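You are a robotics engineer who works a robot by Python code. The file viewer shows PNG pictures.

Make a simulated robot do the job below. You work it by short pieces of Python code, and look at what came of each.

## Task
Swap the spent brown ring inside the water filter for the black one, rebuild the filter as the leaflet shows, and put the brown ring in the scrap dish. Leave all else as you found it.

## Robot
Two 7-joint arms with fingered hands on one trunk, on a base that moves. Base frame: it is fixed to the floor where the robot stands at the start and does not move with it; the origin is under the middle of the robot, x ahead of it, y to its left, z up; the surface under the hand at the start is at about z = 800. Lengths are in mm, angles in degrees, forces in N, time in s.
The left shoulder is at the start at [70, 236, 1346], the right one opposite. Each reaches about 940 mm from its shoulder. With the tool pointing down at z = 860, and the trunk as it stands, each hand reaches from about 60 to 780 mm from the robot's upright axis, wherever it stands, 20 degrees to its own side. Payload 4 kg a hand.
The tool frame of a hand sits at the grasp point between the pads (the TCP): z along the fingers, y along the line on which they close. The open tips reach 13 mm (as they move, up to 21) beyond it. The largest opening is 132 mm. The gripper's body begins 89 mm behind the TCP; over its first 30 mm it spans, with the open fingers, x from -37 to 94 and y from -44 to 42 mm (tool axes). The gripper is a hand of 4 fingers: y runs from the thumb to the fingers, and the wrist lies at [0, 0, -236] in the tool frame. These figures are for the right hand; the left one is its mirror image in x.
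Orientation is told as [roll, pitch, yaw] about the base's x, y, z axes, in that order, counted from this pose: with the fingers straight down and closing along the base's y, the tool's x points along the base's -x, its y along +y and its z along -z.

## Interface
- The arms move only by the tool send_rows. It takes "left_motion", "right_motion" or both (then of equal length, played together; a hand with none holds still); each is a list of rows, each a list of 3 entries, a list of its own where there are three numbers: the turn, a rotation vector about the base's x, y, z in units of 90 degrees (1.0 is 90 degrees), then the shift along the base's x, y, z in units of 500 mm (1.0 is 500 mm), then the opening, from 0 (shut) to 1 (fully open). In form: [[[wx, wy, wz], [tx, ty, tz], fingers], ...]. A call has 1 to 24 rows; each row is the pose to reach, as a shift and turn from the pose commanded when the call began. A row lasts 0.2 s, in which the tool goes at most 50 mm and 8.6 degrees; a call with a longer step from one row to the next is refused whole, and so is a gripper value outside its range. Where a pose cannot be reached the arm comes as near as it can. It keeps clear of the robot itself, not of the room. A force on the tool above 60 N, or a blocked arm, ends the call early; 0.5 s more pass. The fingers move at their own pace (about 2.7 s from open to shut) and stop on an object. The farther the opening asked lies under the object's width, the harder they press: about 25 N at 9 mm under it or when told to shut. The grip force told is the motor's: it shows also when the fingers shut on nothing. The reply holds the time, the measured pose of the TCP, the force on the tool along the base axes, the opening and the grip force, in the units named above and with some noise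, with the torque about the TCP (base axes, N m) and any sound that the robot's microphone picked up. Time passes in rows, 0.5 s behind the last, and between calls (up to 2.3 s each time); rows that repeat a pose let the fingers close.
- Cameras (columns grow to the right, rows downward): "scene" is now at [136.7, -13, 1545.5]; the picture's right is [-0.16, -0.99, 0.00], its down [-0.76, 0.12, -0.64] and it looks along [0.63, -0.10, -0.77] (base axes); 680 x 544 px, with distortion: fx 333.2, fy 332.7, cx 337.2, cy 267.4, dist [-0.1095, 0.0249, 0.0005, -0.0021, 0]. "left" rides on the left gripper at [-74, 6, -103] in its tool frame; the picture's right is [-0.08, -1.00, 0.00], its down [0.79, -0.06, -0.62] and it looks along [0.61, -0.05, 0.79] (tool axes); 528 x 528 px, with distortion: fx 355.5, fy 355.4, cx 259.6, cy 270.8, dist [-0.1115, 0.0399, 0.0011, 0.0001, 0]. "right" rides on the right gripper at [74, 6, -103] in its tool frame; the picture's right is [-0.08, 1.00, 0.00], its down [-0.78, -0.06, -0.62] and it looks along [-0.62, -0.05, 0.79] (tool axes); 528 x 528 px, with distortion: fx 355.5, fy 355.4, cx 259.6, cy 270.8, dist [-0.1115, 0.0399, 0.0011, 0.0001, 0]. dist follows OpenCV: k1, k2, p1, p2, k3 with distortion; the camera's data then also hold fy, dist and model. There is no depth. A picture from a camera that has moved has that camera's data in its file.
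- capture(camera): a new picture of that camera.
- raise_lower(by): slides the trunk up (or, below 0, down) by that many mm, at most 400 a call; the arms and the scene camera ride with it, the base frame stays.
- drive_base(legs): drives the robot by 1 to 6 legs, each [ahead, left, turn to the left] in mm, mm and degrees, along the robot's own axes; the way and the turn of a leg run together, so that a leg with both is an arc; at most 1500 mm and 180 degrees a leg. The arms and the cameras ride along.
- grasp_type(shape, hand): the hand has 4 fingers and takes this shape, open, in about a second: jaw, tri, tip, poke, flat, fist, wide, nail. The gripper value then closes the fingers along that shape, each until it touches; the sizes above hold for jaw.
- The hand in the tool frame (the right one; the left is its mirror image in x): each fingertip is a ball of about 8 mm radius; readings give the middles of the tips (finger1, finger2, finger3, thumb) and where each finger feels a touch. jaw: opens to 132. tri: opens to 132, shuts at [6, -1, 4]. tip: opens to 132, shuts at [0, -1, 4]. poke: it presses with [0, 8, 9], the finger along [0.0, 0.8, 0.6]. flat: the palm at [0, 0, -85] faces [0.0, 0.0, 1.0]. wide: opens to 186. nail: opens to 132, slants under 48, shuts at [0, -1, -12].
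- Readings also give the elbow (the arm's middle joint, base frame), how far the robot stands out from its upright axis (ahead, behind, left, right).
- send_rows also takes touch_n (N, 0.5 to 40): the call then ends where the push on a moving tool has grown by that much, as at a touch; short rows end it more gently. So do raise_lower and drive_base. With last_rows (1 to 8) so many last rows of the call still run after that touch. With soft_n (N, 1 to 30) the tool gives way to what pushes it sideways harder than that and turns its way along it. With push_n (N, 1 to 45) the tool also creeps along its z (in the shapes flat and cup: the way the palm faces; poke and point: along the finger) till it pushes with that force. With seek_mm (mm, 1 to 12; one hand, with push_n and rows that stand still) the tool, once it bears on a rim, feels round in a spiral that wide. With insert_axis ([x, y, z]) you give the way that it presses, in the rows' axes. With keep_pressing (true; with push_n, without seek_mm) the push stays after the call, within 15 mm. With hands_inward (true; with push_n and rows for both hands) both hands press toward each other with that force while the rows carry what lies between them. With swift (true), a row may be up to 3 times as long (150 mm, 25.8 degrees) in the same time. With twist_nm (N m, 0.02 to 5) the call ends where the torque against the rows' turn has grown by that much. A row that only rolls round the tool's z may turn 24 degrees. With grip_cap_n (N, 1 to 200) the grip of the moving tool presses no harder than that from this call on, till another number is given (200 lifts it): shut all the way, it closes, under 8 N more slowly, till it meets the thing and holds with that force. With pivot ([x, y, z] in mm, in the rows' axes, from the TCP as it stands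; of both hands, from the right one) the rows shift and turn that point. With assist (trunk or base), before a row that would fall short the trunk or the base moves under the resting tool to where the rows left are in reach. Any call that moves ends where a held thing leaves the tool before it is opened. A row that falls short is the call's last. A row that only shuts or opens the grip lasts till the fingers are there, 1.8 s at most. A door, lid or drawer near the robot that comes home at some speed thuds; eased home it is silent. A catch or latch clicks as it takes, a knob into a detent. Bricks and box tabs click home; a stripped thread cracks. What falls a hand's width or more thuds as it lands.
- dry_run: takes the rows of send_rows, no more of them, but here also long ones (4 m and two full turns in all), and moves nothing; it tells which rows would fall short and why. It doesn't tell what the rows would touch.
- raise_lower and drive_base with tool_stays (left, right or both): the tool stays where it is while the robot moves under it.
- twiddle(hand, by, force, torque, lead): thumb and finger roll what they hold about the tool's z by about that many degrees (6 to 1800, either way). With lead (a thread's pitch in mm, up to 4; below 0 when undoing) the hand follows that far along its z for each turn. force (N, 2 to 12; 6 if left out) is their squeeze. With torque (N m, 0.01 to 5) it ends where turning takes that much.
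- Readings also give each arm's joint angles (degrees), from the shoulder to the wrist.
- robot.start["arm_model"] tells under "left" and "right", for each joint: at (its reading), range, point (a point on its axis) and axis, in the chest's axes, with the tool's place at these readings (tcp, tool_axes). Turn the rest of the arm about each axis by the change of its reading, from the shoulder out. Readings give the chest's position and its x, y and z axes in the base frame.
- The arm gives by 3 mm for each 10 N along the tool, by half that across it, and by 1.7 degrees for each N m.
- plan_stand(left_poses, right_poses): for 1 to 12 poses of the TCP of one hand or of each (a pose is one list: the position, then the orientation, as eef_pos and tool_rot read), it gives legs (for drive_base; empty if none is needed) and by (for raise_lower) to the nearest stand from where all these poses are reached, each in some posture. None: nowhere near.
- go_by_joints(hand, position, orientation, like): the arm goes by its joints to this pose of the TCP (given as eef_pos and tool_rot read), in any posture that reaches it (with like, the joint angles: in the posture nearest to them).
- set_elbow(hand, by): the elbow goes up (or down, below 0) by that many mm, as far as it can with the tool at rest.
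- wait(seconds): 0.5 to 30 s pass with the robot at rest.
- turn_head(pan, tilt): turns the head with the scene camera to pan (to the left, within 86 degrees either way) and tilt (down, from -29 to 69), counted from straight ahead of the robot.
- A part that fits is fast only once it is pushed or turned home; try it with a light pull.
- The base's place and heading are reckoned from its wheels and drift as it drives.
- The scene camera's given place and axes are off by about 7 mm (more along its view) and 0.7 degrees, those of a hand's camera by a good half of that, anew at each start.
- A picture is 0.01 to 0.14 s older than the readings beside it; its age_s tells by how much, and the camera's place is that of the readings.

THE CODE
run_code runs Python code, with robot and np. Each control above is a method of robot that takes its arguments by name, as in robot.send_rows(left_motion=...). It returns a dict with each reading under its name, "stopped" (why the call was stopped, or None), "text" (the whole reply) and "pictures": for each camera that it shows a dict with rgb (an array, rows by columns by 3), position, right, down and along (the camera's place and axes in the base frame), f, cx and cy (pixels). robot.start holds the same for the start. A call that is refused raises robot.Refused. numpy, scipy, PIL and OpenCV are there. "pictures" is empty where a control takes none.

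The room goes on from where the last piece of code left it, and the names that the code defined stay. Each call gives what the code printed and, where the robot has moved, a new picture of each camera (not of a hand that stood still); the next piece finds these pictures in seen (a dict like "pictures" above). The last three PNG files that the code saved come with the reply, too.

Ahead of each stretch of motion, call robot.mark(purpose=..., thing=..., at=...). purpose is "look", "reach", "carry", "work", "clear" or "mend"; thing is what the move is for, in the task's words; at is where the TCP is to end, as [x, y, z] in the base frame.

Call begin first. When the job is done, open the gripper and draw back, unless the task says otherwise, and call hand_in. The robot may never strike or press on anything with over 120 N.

Request:
begin()

```text
The code runs in /workdir/runs/start0.
clock: 0.0
left_eef_pos: [451.6, 178.1, 1187.7]
left_tool_rot: [0.1, 0.1, 0.0]
left_ft_force: [0.4, 0.1, -0.4]
left_torque: [0.0, 0.02, 0.0]
left_gripper_width: 131.7
left_grip_force: 0.1
left_shape: jaw
left_fingertips: [[-22.6, 74.1, 5.0], [-0.4, 74.0, 5.0], [23.4, 74.5, 4.8], [0.6, -75.9, 4.0]]
left_joint angles: [126.0, 39.2, -105.7, 118.6, -83.7, 27.6, -102.8]
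left_elbow: [308.4, 431.6, 1508.1]
right_eef_pos: [534.2, -168.4, 1165.7]
right_tool_rot: [0.0, 0.1, 0.0]
right_ft_force: [0.6, 0.2, -0.4]
right_torque: [-0.01, 0.01, 0.01]
right_gripper_width: 131.9
right_grip_force: 0.0
right_shape: jaw
right_fingertips: [[23.0, 74.3, 5.4], [0.9, 74.4, 5.0], [-22.8, 73.4, 4.5], [0.7, -74.9, 4.3]]
right_joint angles: [119.6, 31.5, -108.4, 99.5, -83.7, 24.1, 65.3]
right_elbow: [345.6, -390.9, 1492.4]
trunk travel left (down, up): [-825.0, 115.0]
robot x, y, heading: [0.6, 2.1, -0.0]
stands out: [586.0, 288.0, 505.0, 467.0]
chest position: [3.7, 0.3, 1344.9]
chest axes: [[1.0, 0.0, -0.0036], [0.0, 1.0, -0.0001], [0.0036, 0.0001, 1.0]]
head pan, tilt: [-9.2, 50.1]
at 0 s; pictures: scene, right, left
```

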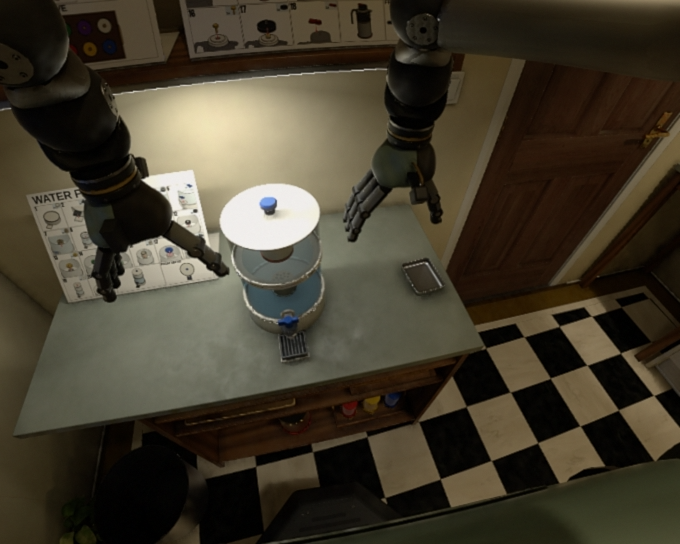

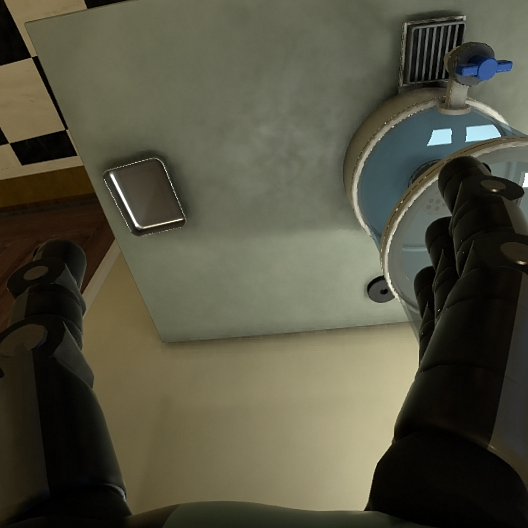

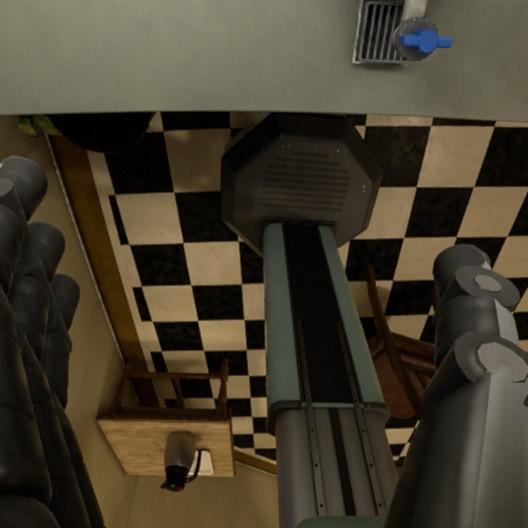

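```python
from PIL import Image
import cv2, json
print(robot.start.keys())
P=robot.start['pictures']
for k,v in P.items():
    print(k,{a:(b if a!='rgb' else b.shape) for a,b in v.items()})
def crop(p,box,s,name):
    im=Image.fromarray(p['rgb']).crop(box)
    im=im.resize((int(im.width*s),int(im.height*s)),Image.LANCZOS); im.save(name)
crop(P['scene'],(10,150,250,320),5,'a.png')
crop(P['scene'],(200,160,460,380),4.5,'b.png')
print(robot.start['arm_model'])
```

```text
dict_keys(['stopped', 'text', 'clock', 'left_eef_pos', 'left_tool_rot', 'left_ft_force', 'left_torque', 'left_gripper_width', 'left_grip_force', 'left_shape', 'left_fingertips', 'left_joint angles', 'left_elbow', 'right_eef_pos', 'right_tool_rot', 'right_ft_force', 'right_torque', 'right_gripper_width', 'right_grip_force', 'right_shape', 'right_fingertips', 'right_joint angles', 'right_elbow', 'trunk travel left (down, up)', 'robot x, y, heading', 'stands out', 'chest position', 'chest axes', 'head pan, tilt', 'pictures', 'arm_model'])
scene {'position': array([ 136.7,  -13. , 1545.5]), 'right': array([-1.606e-01, -9.870e-01,  7.000e-04]), 'down': array([-0.7601,  0.1232, -0.6381]), 'along': array([ 0.6297, -0.103 , -0.77  ]), 'f': 333.2, 'cx': 337.2, 'cy': 267.4, 'fy': 332.7, 'dist': array([-0.1095,  0.0249,  0.0005, -0.0021,  0.    ]), 'model': 'radial', 'age_s': 0.043, 'rgb': (544, 680, 3)}
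right {'position': array([ 460.1, -161.9, 1270. ]), 'right': array([7.880e-02, 9.969e-01, 1.000e-04]), 'down': array([ 0.7864, -0.0623,  0.6145]), 'along': array([ 0.6126, -0.0483, -0.7889]), 'f': 355.5, 'cx': 259.6, 'cy': 270.8, 'fy': 355.4, 'dist': array([-1.115e-01,  3.990e-02,  1.100e-03,  1.000e-04,  0.000e+00]), 'model': 'radial', 'age_s': 0.029, 'rgb': (528, 528, 3)}
left {'position': array([ 525.7,  183.8, 1292.2]), 'right': array([ 0.079 , -0.9969, -0.0013]), 'down': array([-0.7837, -0.063 ,  0.618 ]), 'along': array([-0.6161, -0.0478, -0.7862]), 'f': 355.5, 'cx': 259.6, 'cy': 270.8, 'fy': 355.4, 'dist': array([-1.115e-01,  3.990e-02,  1.100e-03,  1.000e-04,  0.000e+00]), 'model': 'radial', 'age_s': 0.035, 'rgb': (528, 528, 3)}
{'left': {'at': [125.97, 39.17, -105.7, 118.63, -83.69, 27.62, -102.81], 'range': [[-66.0, 170.0], [-23.0, 147.0], [-147.0, 147.0], [2.0, 144.0], [-84.0, 84.0], [-115.0, 115.0], [-172.0, 172.0]], 'point': [[65.1, 162.1, 0.5], [65.1, 235.3, 0.6], [130.3, 301.1, 48.3], [302.9, 431.3, 164.0], [405.9, 169.1, 151.8], [441.8, 177.2, 82.5], [442.1, 177.3, 27.5]], 'axis': [[0.0, -1.0, -0.0001], [-0.5903, -0.0001, 0.8072], [-0.6258, -0.6316, -0.4578], [0.4303, 0.21, -0.8779], [-0.861, -0.1967, -0.4691], [-0.2223, 0.975, -0.001], [-0.0062, -0.0004, 1.0]], 'slides': [False, False, False, False, False, False, False], 'tcp': [443.3, 177.3, -153.9], 'tool_axes': [[-1.0, -0.0005, -0.0062], [-0.0005, 1.0, 0.0004], [0.0062, 0.0004, -1.0]]}, 'right': {'at': [119.6, 31.47, -108.39, 99.51, -83.72, 24.1, 65.34], 'range': [[-66.0, 170.0], [-23.0, 147.0], [-147.0, 147.0], [2.0, 144.0], [-84.0, 84.0], [-115.0, 115.0], [-172.0, 172.0]], 'point': [[65.1, -162.5, 0.5], [65.1, -235.7, 0.5], [142.2, -290.1, 44.7], [340.6, -391.7, 146.9], [494.4, -155.8, 132.6], [524.0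, -169.2, 61.2], [524.3, -169.2, 6.2]], 'axis': [[0.0, -1.0, -0.0001], [0.4971, 0.0001, -0.8677], [0.7401, -0.5221, 0.4239], [-0.3288, 0.269, 0.9053], [0.8269, -0.3812, 0.4135], [0.4176, 0.9086, 0.0025], [0.0062, 0.0, -1.0]], 'slides': [False, False, False, False, False, False, False], 'tcp': [525.4, -169.2, -175.2], 'tool_axes': [[-1.0, 0.0004, -0.0062], [0.0004, 1.0, 0.0], [0.0062, 0.0, -1.0]]}}
at 0 s; pictures: a.png, b.png
```

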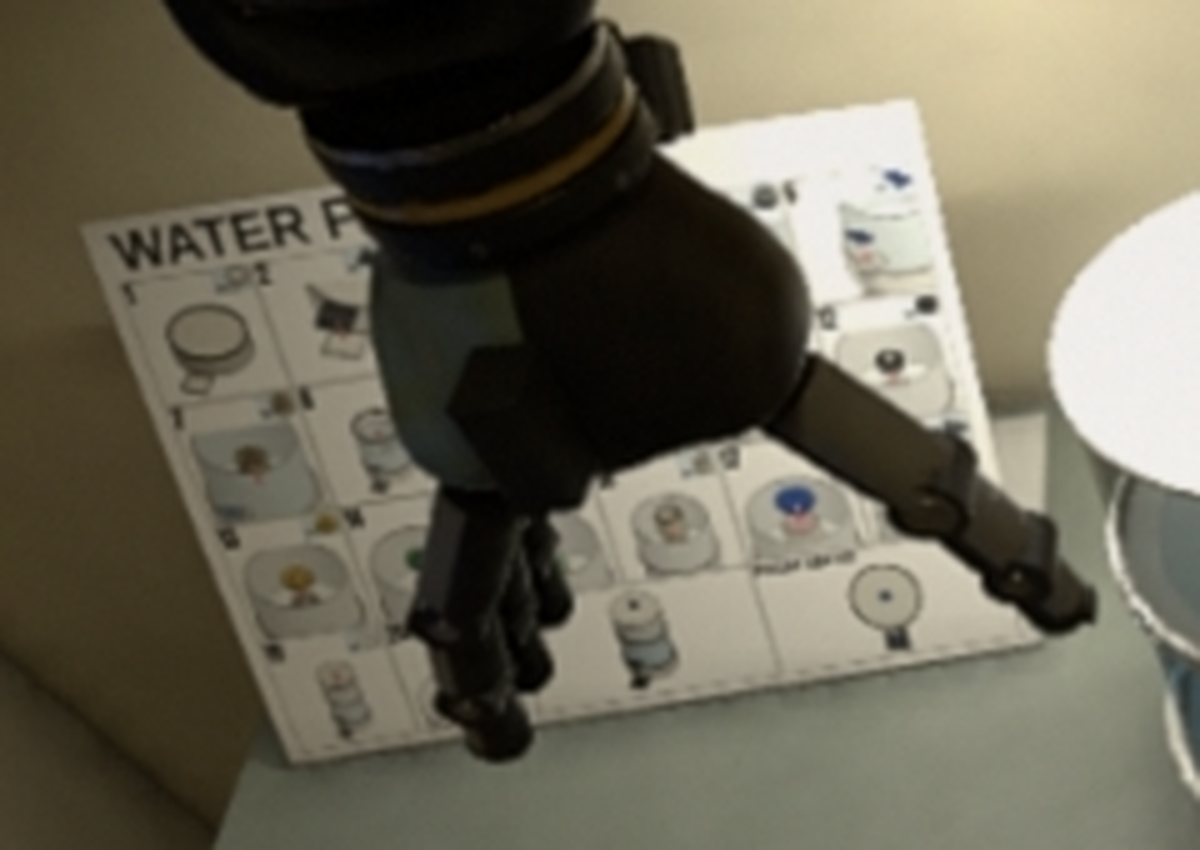

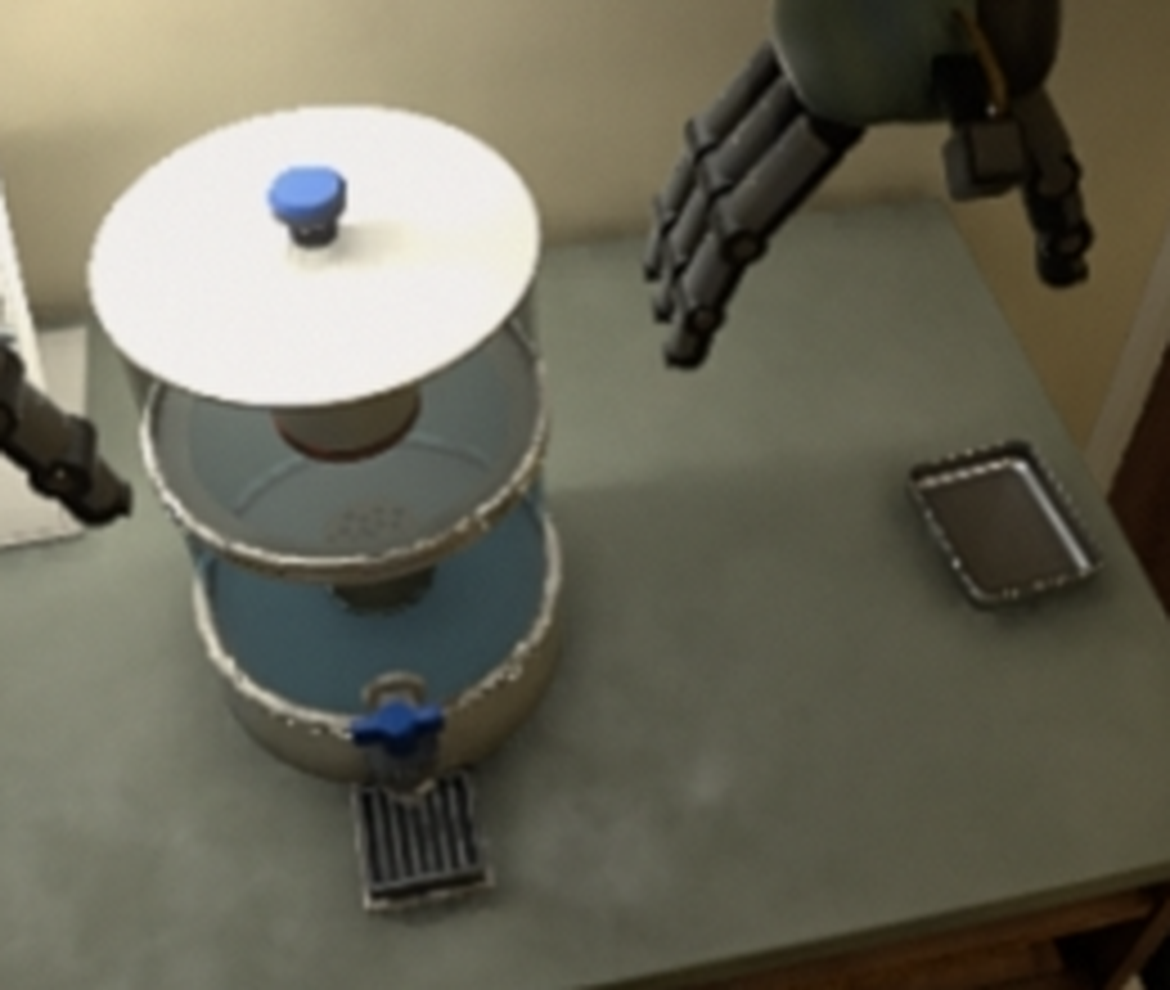

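```python
from scipy.spatial.transform import Rotation as Rot
def K(p): return np.array([[p['f'],0,p['cx']],[0,p['fy'],p['cy']],[0,0,1.]])
def Rc(p): return np.stack([p['right'],p['down'],p['along']],1)
def ray(p,u,v):
    n=cv2.undistortPointsIter(np.array([[[u,v]]],float),K(p),np.array(p['dist']),None,None,(cv2.TERM_CRITERIA_COUNT|cv2.TERM_CRITERIA_EPS,50,1e-9))[0,0]
    d=Rc(p)@np.array([n[0],n[1],1.]); return np.array(p['position']),d/np.linalg.norm(d)
def onz(p,u,v,z):
    o,d=ray(p,u,v); return o+d*(z-o[2])/d[2]
def proj(p,X):
    X=np.atleast_2d(np.array(X,float)); c=(X-p['position'])@Rc(p)
    uv,_=cv2.projectPoints(c,np.zeros(3),np.zeros(3),K(p),np.array(p['dist'])); return uv[:,0]
def tri(*obs):
    A=np.zeros((3,3));b=np.zeros(3);rs=[]
    for p,u,v in obs:
        o,d=ray(p,u,v);M=np.eye(3)-np.outer(d,d);A+=M;b+=M@o;rs.append((o,M))
    X=np.linalg.solve(A,b); return X,[float(np.linalg.norm(M@(X-o)).round(1)) for o,M in rs]
np.set_printoptions(precision=1,suppress=True)
S=P['scene'];Rr=P['right'];L=P['left']
print('tap',tri((S,288.5,320),(Rr,487,68),(L,427,41)))
print('tray corner',tri((S,281,361.5),(L,353,63)),tri((S,309.5,356),(Rr,403,21)))
print('table corner FR',tri((S,483,348),(Rr,26,21)))
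print('table corner BR',tri((S,410,204),(Rr,163,342)))
for n,(u,v) in dict(leafL=(67,302),leafR=(217,279),tFL=(14,434),tFR=(483,348),tBR=(410,204),dish=(423,277)).items(): print(n,onz(S,u,v,800))
print('black',onz(Rr,380,290,805),'dish',onz(Rr,146,196,805))
crop(Rr,(320,0,528,340),4,'a.png')
crop(S,(0,0,460,100),3,'b.png')
```

```text
tap (array([514.1,  32.5, 929.9]), [2.3, 1.8, 1.1])
tray corner (array([477.9,  65.2, 805.9]), [0.4, 0.4]) (array([481.1,  -3.3, 806.9]), [0.3, 0.3])
table corner FR (array([ 443.2, -444.1,  771. ]), [0.4, 0.4])
table corner BR (array([ 551.6, -204.5, 1186. ]), [2.4, 2.4])
leafL [743.2 665.  800. ]
leafR [758.8 233.1 800. ]
tFL [387.9 667.8 800. ]
tFR [ 431.8 -428.5  800. ]
tBR [ 990.1 -410.3  800. ]
dish [ 671.8 -349.5  800. ]
black [880.3  16.8 805. ] dish [ 671.5 -343.2  805. ]
at 0 s; pictures: a.png, b.png
```

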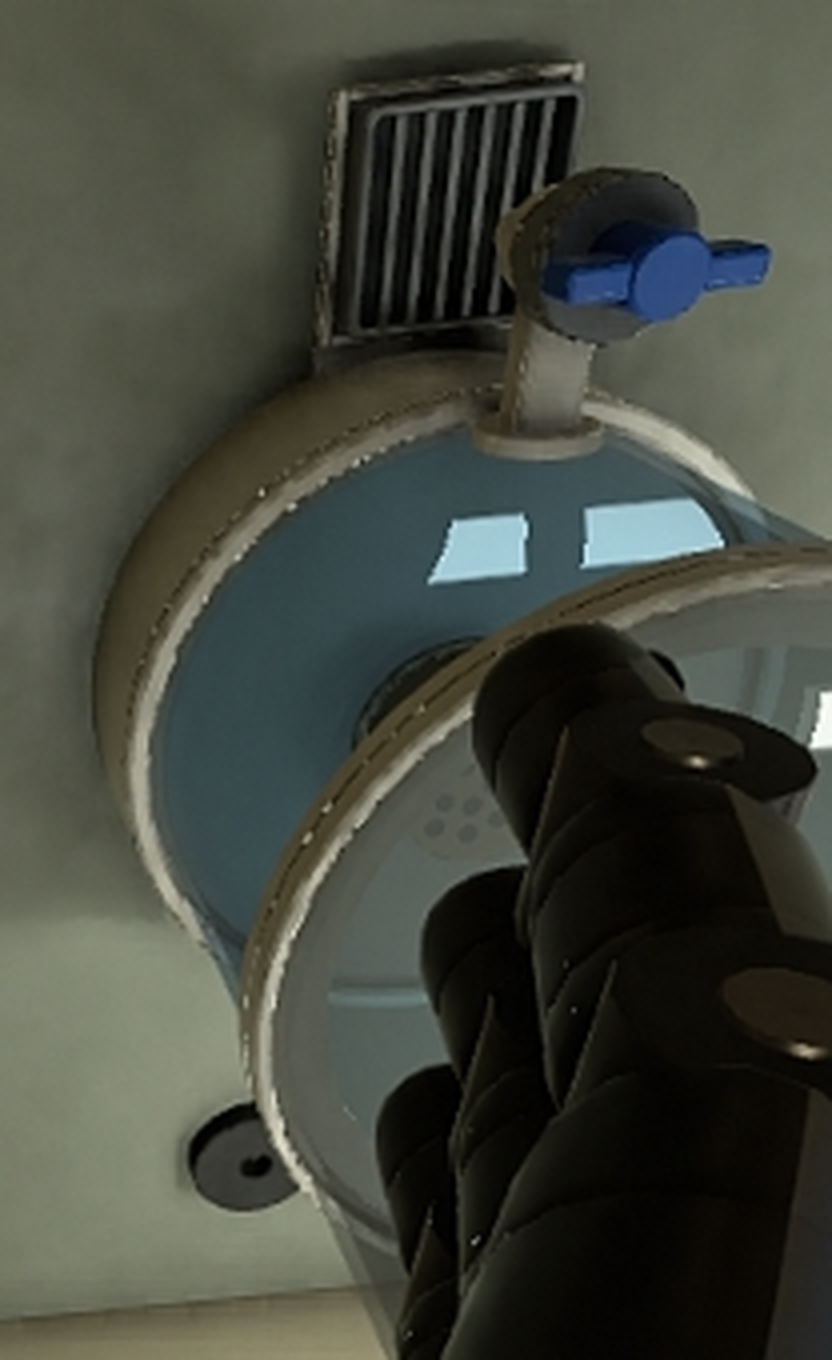

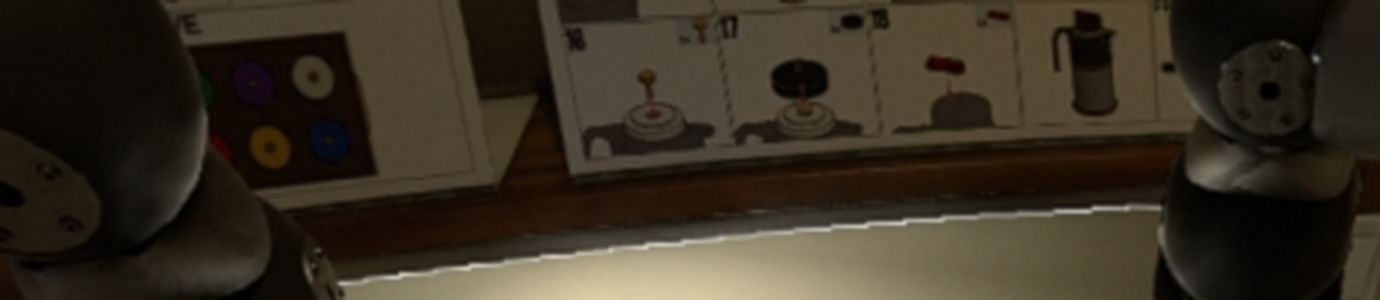

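```python
from scipy.optimize import least_squares
BL=onz(S,67,302,800);BR=onz(S,217.5,279,800)
e=(BR-BL)/np.linalg.norm(BR-BL); n=np.array([-e[1],e[0],0]); print(e,n)
def f(x):
    up=x[0]*n+np.array([0,0,x[1]])
    return (proj(S,[BL+up,BR+up])-np.array([[26,195],[192.5,170]])).ravel()
r=least_squares(f,[100,250]);print(r.x,r.fun)
up=r.x[0]*n+np.array([0,0,r.x[1]]); LC=(BL+BR)/2+up/2; print(LC)
# filter axis
for z in (1100,1130,1160,1190): print(z,onz(S,268.3,202,z),onz(S,220,219,z),onz(S,320,212,z))
for x in (700,800,900): 
    o,d=ray(S,280,72);print(o+d*(x-o[0])/d[0])
R0=np.diag([-1.,1,-1])
def Rt(rpy): return Rot.from_euler('xyz',rpy,degrees=True).as_matrix()@R0
def rpy(R): return Rot.from_matrix(R@R0.T).as_euler('xyz',degrees=True)
CAM={'left':(np.array([-74,6,-103.]),np.array([[-.08,-1,0],[.79,-.06,-.62],[.61,-.05,.79]]).T),'right':(np.array([74,6,-103.]),np.array([[-.08,1,0],[-.78,-.06,-.62],[-.62,-.05,.79]]).T)}
for h,p in (('left',L),('right',Rr)):
    R=Rt(robot.start[h+'_tool_rot']);t=np.array(robot.start[h+'_eef_pos'])
    print(R.T@(p['position']-t), (R.T@Rc(p)).T*1000)
```

```text
[ 0. -1.  0.] [1. 0. 0.]
[156.  262.1] [-0.1 -0.1  0.3  0. ]
[828.8 451.1 931. ]
1100 [ 700.    41.1 1100. ] [ 663.4  139.1 1100. ] [ 650.4  -61.7 1100. ]
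1130 [ 662.1   37.5 1130. ] [ 627.9  128.8 1130. ] [ 615.8  -58.4 1130. ]
1160 [ 624.1   33.8 1160. ] [ 592.5  118.6 1160. ] [ 581.2  -55.1 1160. ]
1190 [ 586.2   30.2 1190. ] [ 557.   108.3 1190. ] [ 546.6  -51.9 1190. ]
[ 700.   -14.4 1355.2]
[ 800.   -14.6 1321.5]
[ 900.   -14.9 1287.7]
[ -73.9    5.9 -104.6] [[ -79.  -996.9   -0.6]
 [ 784.8  -61.9 -616.7]
 [ 614.7  -49.2  787.2]]
[  74.3    6.5 -104.2] [[ -78.8  996.9   -0.2]
 [-785.3  -62.3 -615.9]
 [-614.   -48.3  787.8]]
at 0 s; pictures: none, as the robot has not moved
```

```python
from scipy.spatial.transform import Slerp
ST=dict(robot.start)
def upd(r):
    for k,v in r.items():
        if k not in('pictures',): ST[k]=v
    return r
def pose(h): return np.array(ST[h+'_eef_pos'],float),Rt(ST[h+'_tool_rot'])
OPEN={'left':1.,'right':1.}
def path(h,wps,step=40.,rstep=7.5,n=None,start=None,smooth=True):
    """wps: list of (pos,R or None,opening or None); returns list of (pos,R,open)"""
    p,R=start if start is not None else pose(h); g=OPEN[h]
    Ps=[p];Rs=[R];Gs=[g]
    for w in wps:
        Ps.append(np.array(w[0],float)); Rs.append(Rs[-1] if w[1] is None else w[1]); Gs.append(Gs[-1] if len(w)<3 or w[2] is None else w[2])
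    c=[0]
    for i in range(1,len(Ps)):
        a=np.degrees(Rot.from_matrix(Rs[i]@Rs[i-1].T).magnitude())
        c.append(c[-1]+max(np.linalg.norm(Ps[i]-Ps[i-1])/step,a/rstep,1e-3))
    c=np.array(c);T=c[-1]
    if n is None: n=int(np.ceil(T+(1.5 if smooth else 0)))
    if smooth and n>=4:
        w=np.ones(n);w[0]=.5;w[-1]=.35;w[-2]=.75
    else: w=np.ones(n)
    s=np.cumsum(w)/w.sum()*T; s[-1]=T
    sl=Slerp(c,Rot.from_matrix(np.array(Rs)));Ps=np.array(Ps)
    return [(np.array([np.interp(x,c,Ps[:,k]) for k in range(3)]),sl(min(x,T)).as_matrix(),float(np.interp(x,c,Gs))) for x in s]
def rows(h,pl,start=None):
    p,R=start if start is not None else pose(h)
    return [[(Rot.from_matrix(Q@R.T).as_rotvec()/(np.pi/2)).tolist(),((q-p)/500).tolist(),g] for q,Q,g in pl]
def brief(r,hs=('left','right')):
    print('t',r.get('clock'),'stopped',r.get('stopped'))
    for h in hs:
        print(h,*[f"{k}={r.get(h+'_'+k)}" for k in('eef_pos','tool_rot','ft_force','torque','gripper_width','grip_force','joint angles','elbow')])
    ex=[l for l in r['text'].split('\n') if not l.startswith(('left_eef','right_eef','left_tool','right_tool','left_ft','right_ft','left_torque','right_torque','left_grip','right_grip','left_joint','right_joint','left_elbow','right_elbow','clock','left_shape','right_shape','left_fingertips','right_fingertips','stands out','chest axes','head pan','robot x','trunk travel'))]
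    print(' | '.join(ex))
def send(pls,**kw):
    """pls: dict hand->list of poses"""
    n=max(len(v) for v in pls.values())
    pls={h:v+[v[-1]]*(n-len(v)) for h,v in pls.items()}
    st={h:pose(h) for h in pls}
    for i in range(0,n,24):
        r=upd(robot.send_rows(**{h+'_motion':rows(h,v[i:i+24],st[h]) for h,v in pls.items()},**kw))
        for h,v in pls.items():
            OPEN[h]=v[min(i+23,n-1)][2]; st[h]=v[min(i+23,n-1)][:2]
        if r['stopped']: break
    brief(r,list(pls)); return r
def go(h,wps,step=40.,rstep=7.5,n=None,smooth=True,hold=0,**kw):
    pl=path(h,wps,step,rstep,n,smooth=smooth); pl+= [pl[-1]]*hold
    return send({h:pl},**kw)
def dry(h,wps,**kw):
    pl=path(h,wps,**kw)
    if len(pl)>24: pl=path(h,wps,n=24)
    r=robot.dry_run(**{h+'_motion':rows(h,pl)}); print(len(pl),r['text']); return r
tl=np.array([645,451,1030.])
r=dry('left',[(tl,Rt([0,-92,0]))])
print(r.keys())
```

```text
14 left hand would fall short: row 9, 10, 11, 12, 13, 14 (row 9: joint 7 at its end (1 is at the shoulder); short by 7.0 mm and 2.0 degrees; another posture of the arm reaches the last pose; with assist the robot looks for a place from which the rows are in reach)
left fingertips at the last pose, as now bent (base frame): [[648.0, 524.0, 1054.0], [649.0, 524.0, 1031.0], [650.0, 524.0, 1008.0], [648.0, 374.0, 1031.0]]
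dict_keys(['stopped', 'text', 'left hand would fall short', 'left fingertips at the last pose, as now bent (base frame)', 'pictures'])
at 0 s; pictures: scene
```

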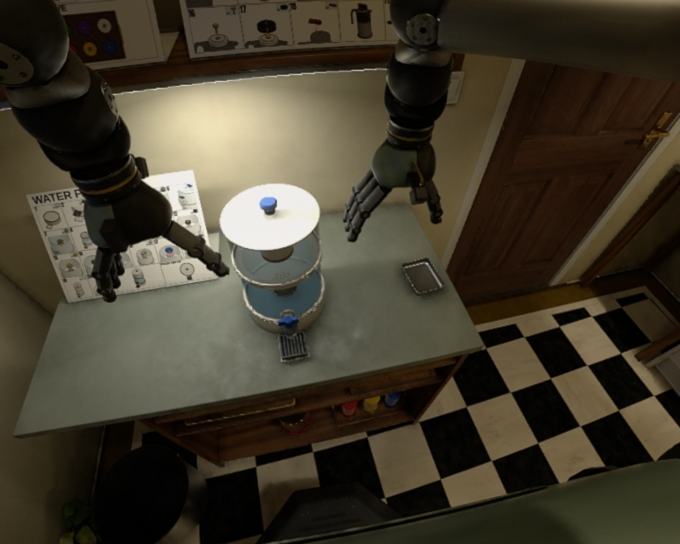

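```python
AM=robot.start['arm_model']
CAM={'left':(np.array([-73.9,5.9,-104.4]),np.array([[-.079,-.9969,-.0006],[.7848,-.0619,-.6167],[.6147,-.0492,.7872]]).T),'right':(np.array([74.3,6.5,-104.2]),np.array([[-.0788,.9969,-.0002],[-.7853,-.0623,-.6159],[-.614,-.0483,.7878]]).T)}
def fk(h,q,chest=None,allp=False):
    m=AM[h];R=np.eye(3);t=np.zeros(3);pts=[]
    for i in range(7):
        a=np.array(m['axis'][i]);a=a/np.linalg.norm(a);p=np.array(m['point'][i])
        pts.append(R@p+t)
        Ri=Rot.from_rotvec(a*np.radians(q[i]-m['at'][i])).as_matrix()
        t=t+R@(p-Ri@p);R=R@Ri
    C=np.array(ST['chest axes']).T;c=np.array(ST['chest position'] if chest is None else chest)
    X=C@(R@np.array(m['tcp'])+t)+c;Q=C@R@np.array(m['tool_axes']).T
    if allp: return X,Q,[C@p+c for p in pts]
    return X,Q
def ik(h,X,Q,q0=None,chest=None,w=0.02,wl=0.0):
    q0=np.array(ST[h+'_joint angles'] if q0 is None else q0,float);rg=np.array(AM[h]['range'])
    q0=np.clip(q0,rg[:,0]+.01,rg[:,1]-.01);mid=rg.mean(1);hw=(rg[:,1]-rg[:,0])/2
    def f(q):
        x,R=fk(h,q,chest)
        return np.r_[x-X,200*Rot.from_matrix(R@Q.T).as_rotvec(),w*(q-q0),wl*((q-mid)/hw)**3]
    r=least_squares(f,q0,bounds=(rg[:,0],rg[:,1]),max_nfev=60)
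    return r.x,np.linalg.norm(r.fun[:6])
def lookpose(h,campos,along,spin):
    a=np.array(along,float);a/=np.linalg.norm(a)
    r=np.cross(a,[0,0,1.]);r/=np.linalg.norm(r);d=np.cross(a,r)
    Rcam=Rot.from_rotvec(a*np.radians(spin)).as_matrix()@np.stack([r,d,a],1)
    R=Rcam@CAM[h][1].T;U,_,V=np.linalg.svd(R);R=U@V
    return np.array(campos)-R@CAM[h][0],R
nl=np.array([.86,0,-.51])
for spin in (-180,-150,-120,-90,-45,0,45,90,120,150):
    X,Q=lookpose('left',LC-nl*320,nl,spin)
    pl=path('left',[(X,Q)]);q=None;mx=0
    for x,R,g in pl:
        q,e=ik('left',x,R,q,wl=1);mx=max(mx,e)
    print(spin,len(pl),X,rpy(Q),q,round(mx,1),fk('left',q,allp=True)[2][3])
```

```text
-180 25 [ 660.6  451.1 1023.8] [ -1.7  21.2 175.1] [  94.1   58.8 -101.8   78.3  -62.2   -3.4   15.1] 0.0 [ 275.1  516.7 1353.5]
-150 23 [ 661.   454.1 1024.5] [-27.6  13.7 151.7] [  96.    53.9 -107.    85.8  -66.7  -24.1    4.9] 0.0 [ 297.3  498.8 1359.9]
-120 20 [ 662.1  456.3 1026.4] [-48.1  -2.  134. ] [  91.8   50.6 -108.1   92.   -69.9  -47.5   -7.1] 0.0 [ 312.6  485.1 1343. ]
-90 18 [ 663.6  457.1 1029. ] [-64.2 -22.4 121.9] [ 74.7  56.7 -96.6  99.1 -46.1 -76.1 -52.4] 0.0 [ 277.   508.8 1284.5]
-45 16 [ 665.8  455.4 1032.7] [-87.2 -57.  113.5] [  67.    54.  -125.6   91.2   75.1  -58.1 -172. ] 0.1 [ 268.7  501.6 1240.5]
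0 15 [ 666.7  451.1 1034.2] [ 148.7  -81.3 -148.4] [  68.6   50.9 -147.    65.4   79.8  -26.7 -172. ] 58.0 [ 275.5  494.6 1236.1]
45 16 [ 665.8  446.9 1032.7] [  87.8  -48.  -114.2] [ 111.7   54.7 -147.   103.8   -7.3  -44.3 -172. ] 184.9 [ 278.1  509.2 1400.2]
90 19 [ 663.7  445.1 1029. ] [  65.6  -14.2 -125.9] [ 108.    35.5 -147.   115.2  -56.1  -72.8 -172. ] 234.1 [ 355.4  423.4 1410.8]
120 21 [ 662.1  445.9 1026.4] [  48.     4.8 -140. ] [  98.5   33.3 -147.   116.4  -84.   -88.  -172. ] 241.5 [ 369.2  412.  1363.6]
150 24 [ 661.   448.1 1024.5] [  25.3   17.8 -160.1] [  95.9   29.6 -147.   112.3  -84.   -85.3 -172. ] 267.5 [ 380.3  392.6 1351. ]
at 0 s; pictures: none, as the robot has not moved
```

```python
X,Q=lookpose('left',LC-nl*315+np.array([0,0,0]),nl,-90)
r=dry('left',[(X,Q)])
if 'short' not in r['text'] or 'no row' in r['text']:
    robot.mark(purpose='look',thing='leaflet',at=X.tolist())
    r=go('left',[(X,Q)])
    c=robot.capture(camera='left')['pictures']['left']; Lf1=c
    Image.fromarray(np.rot90(c['rgb'],1)).resize((1584,1584),Image.LANCZOS).save('a.png')
```

```text
18 every row is in reach
left fingertips at the last pose, as now bent (base frame): [[618.0, 482.0, 973.0], [630.0, 464.0, 964.0], [641.0, 446.0, 955.0], [711.0, 454.0, 1089.0]]
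t 4.8 stopped None
left eef_pos=[666.4, 456.2, 1028.2] tool_rot=[-64.4, -22.7, 121.9] ft_force=[-0.3, 0.3, -0.9] torque=[0.0, -0.03, 0.01] gripper_width=131.8 grip_force=0.1 joint angles=[89.8, 49.2, -116.8, 97.3, -62.5, -70.1, -25.6] elbow=[317.7, 481.2, 1330.8]
left joints allow a turn about the tool's z of: [170.0, -360.0] | chest position: [5.1, 0.9, 1345.4]
at 5 s; pictures: scene, left, a.png
```

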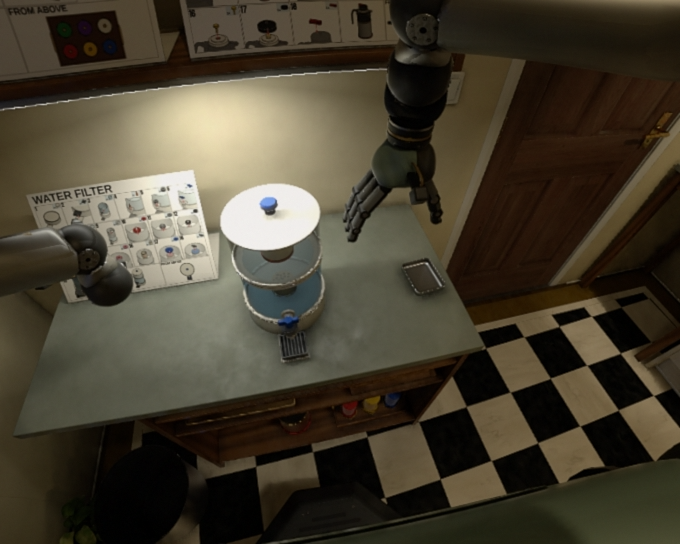

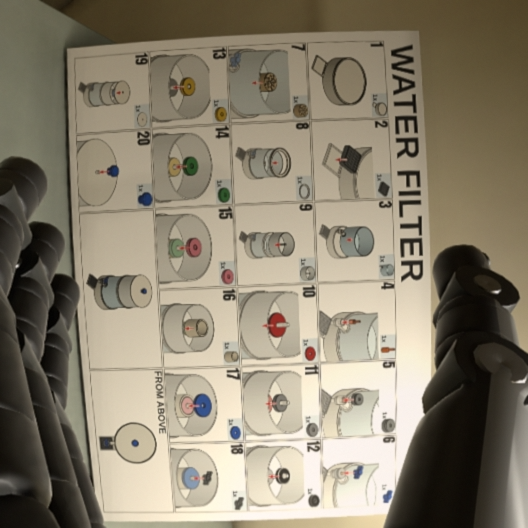

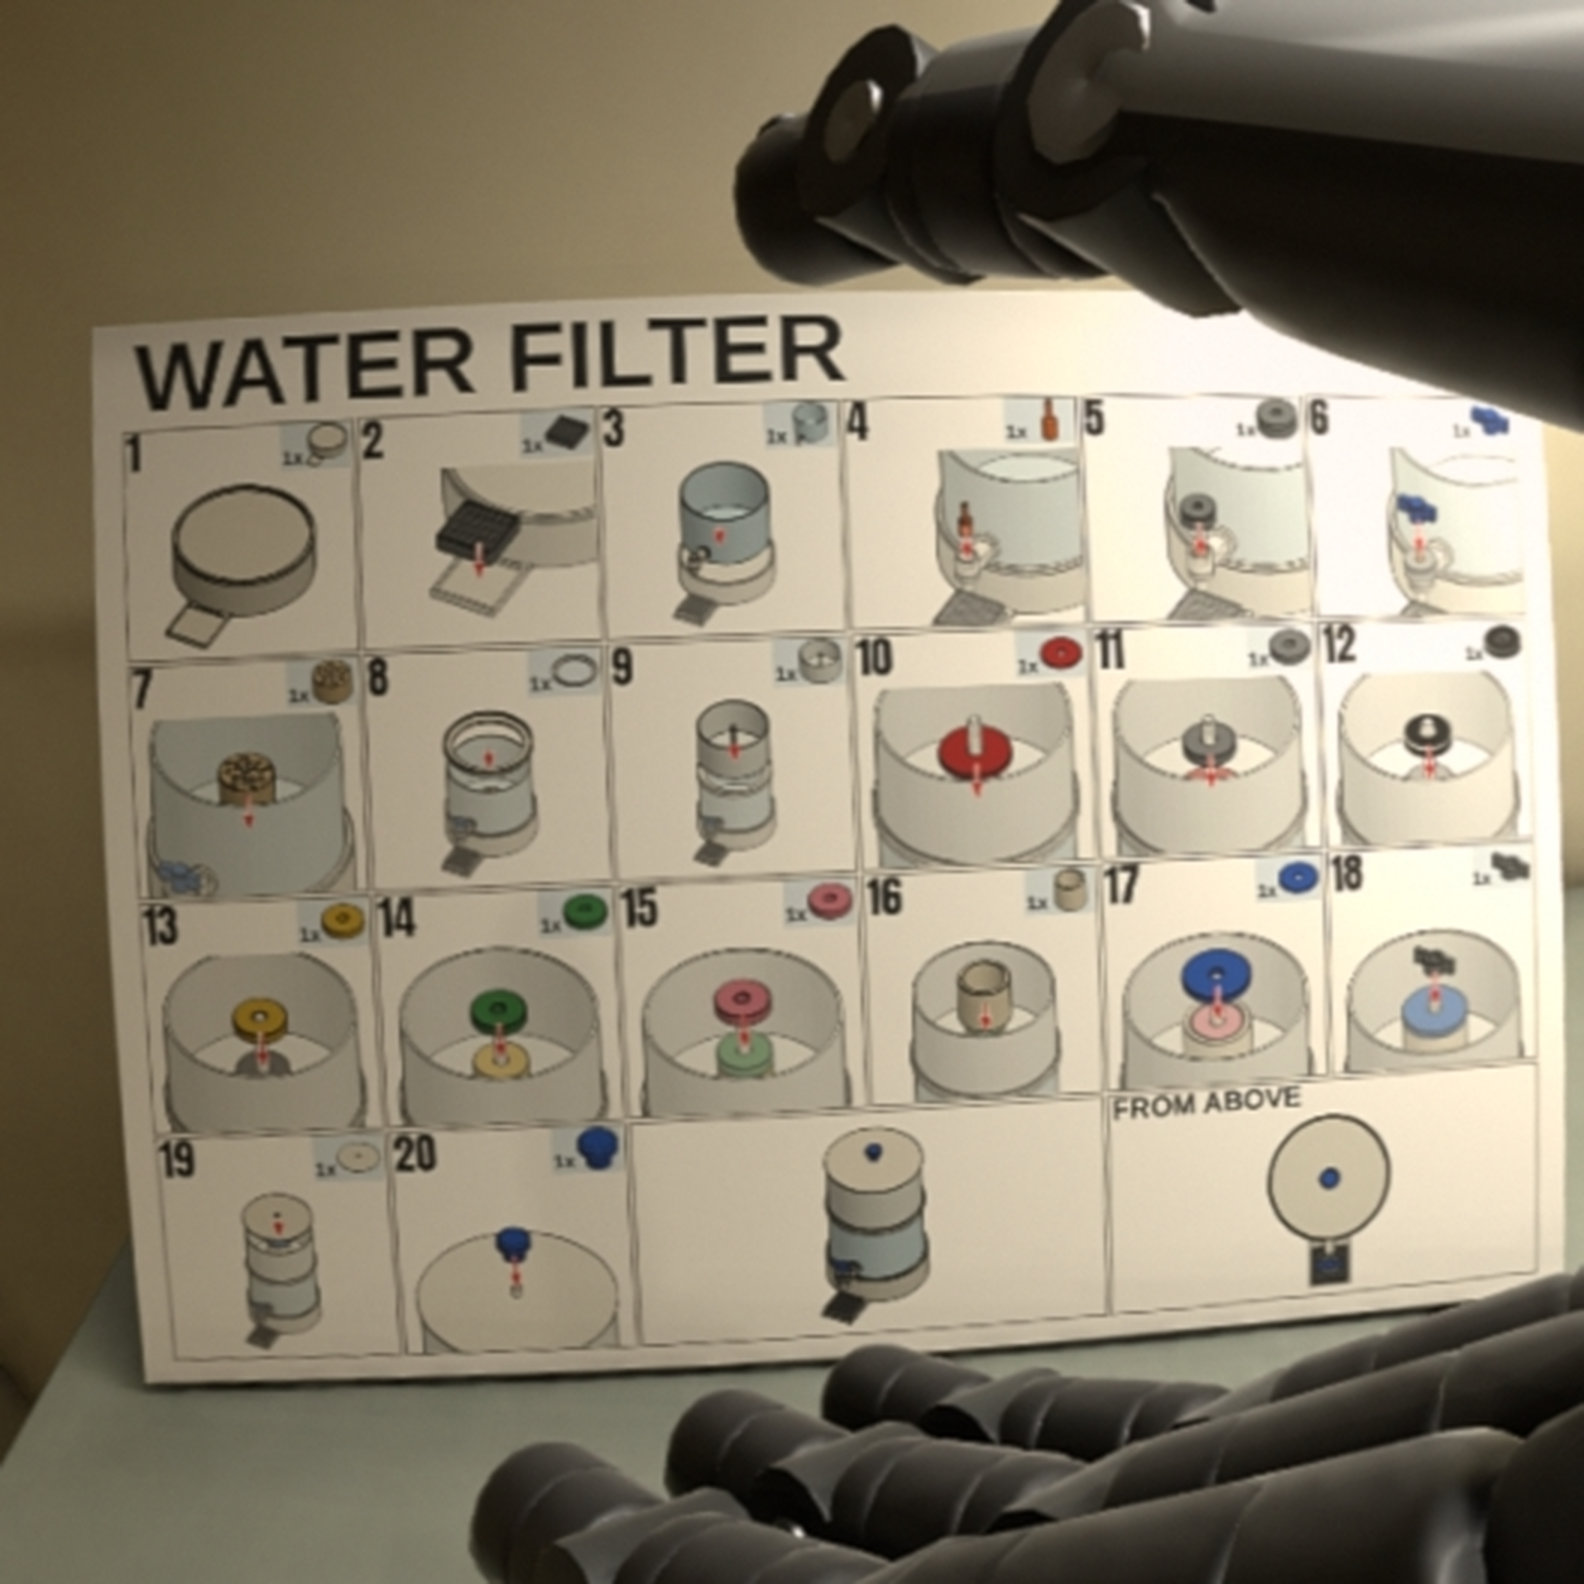

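```python
def cap(cam,n=1):
    ps=[robot.capture(camera=cam)['pictures'][cam] for i in range(n)]
    p=dict(ps[-1]);p['rgb']=np.mean([q['rgb'] for q in ps],0).round().astype(np.uint8);return p
Lf1=cap('left',6)
im=Image.fromarray(np.rot90(Lf1['rgb'],1))
def cr(im,box,s,name): 
    i=im.crop(box);i.resize((int(i.width*s),int(i.height*s)),Image.BICUBIC).save(name)
cr(im,(200,200,520,370),5,'a.png')
cr(im,(40,290,290,460),6,'b.png')
cr(im,(280,280,520,450),6,'c.png')
print(ST['clock'])
```

```text
4.8
at 5 s; pictures: a.png, b.png, c.png
```

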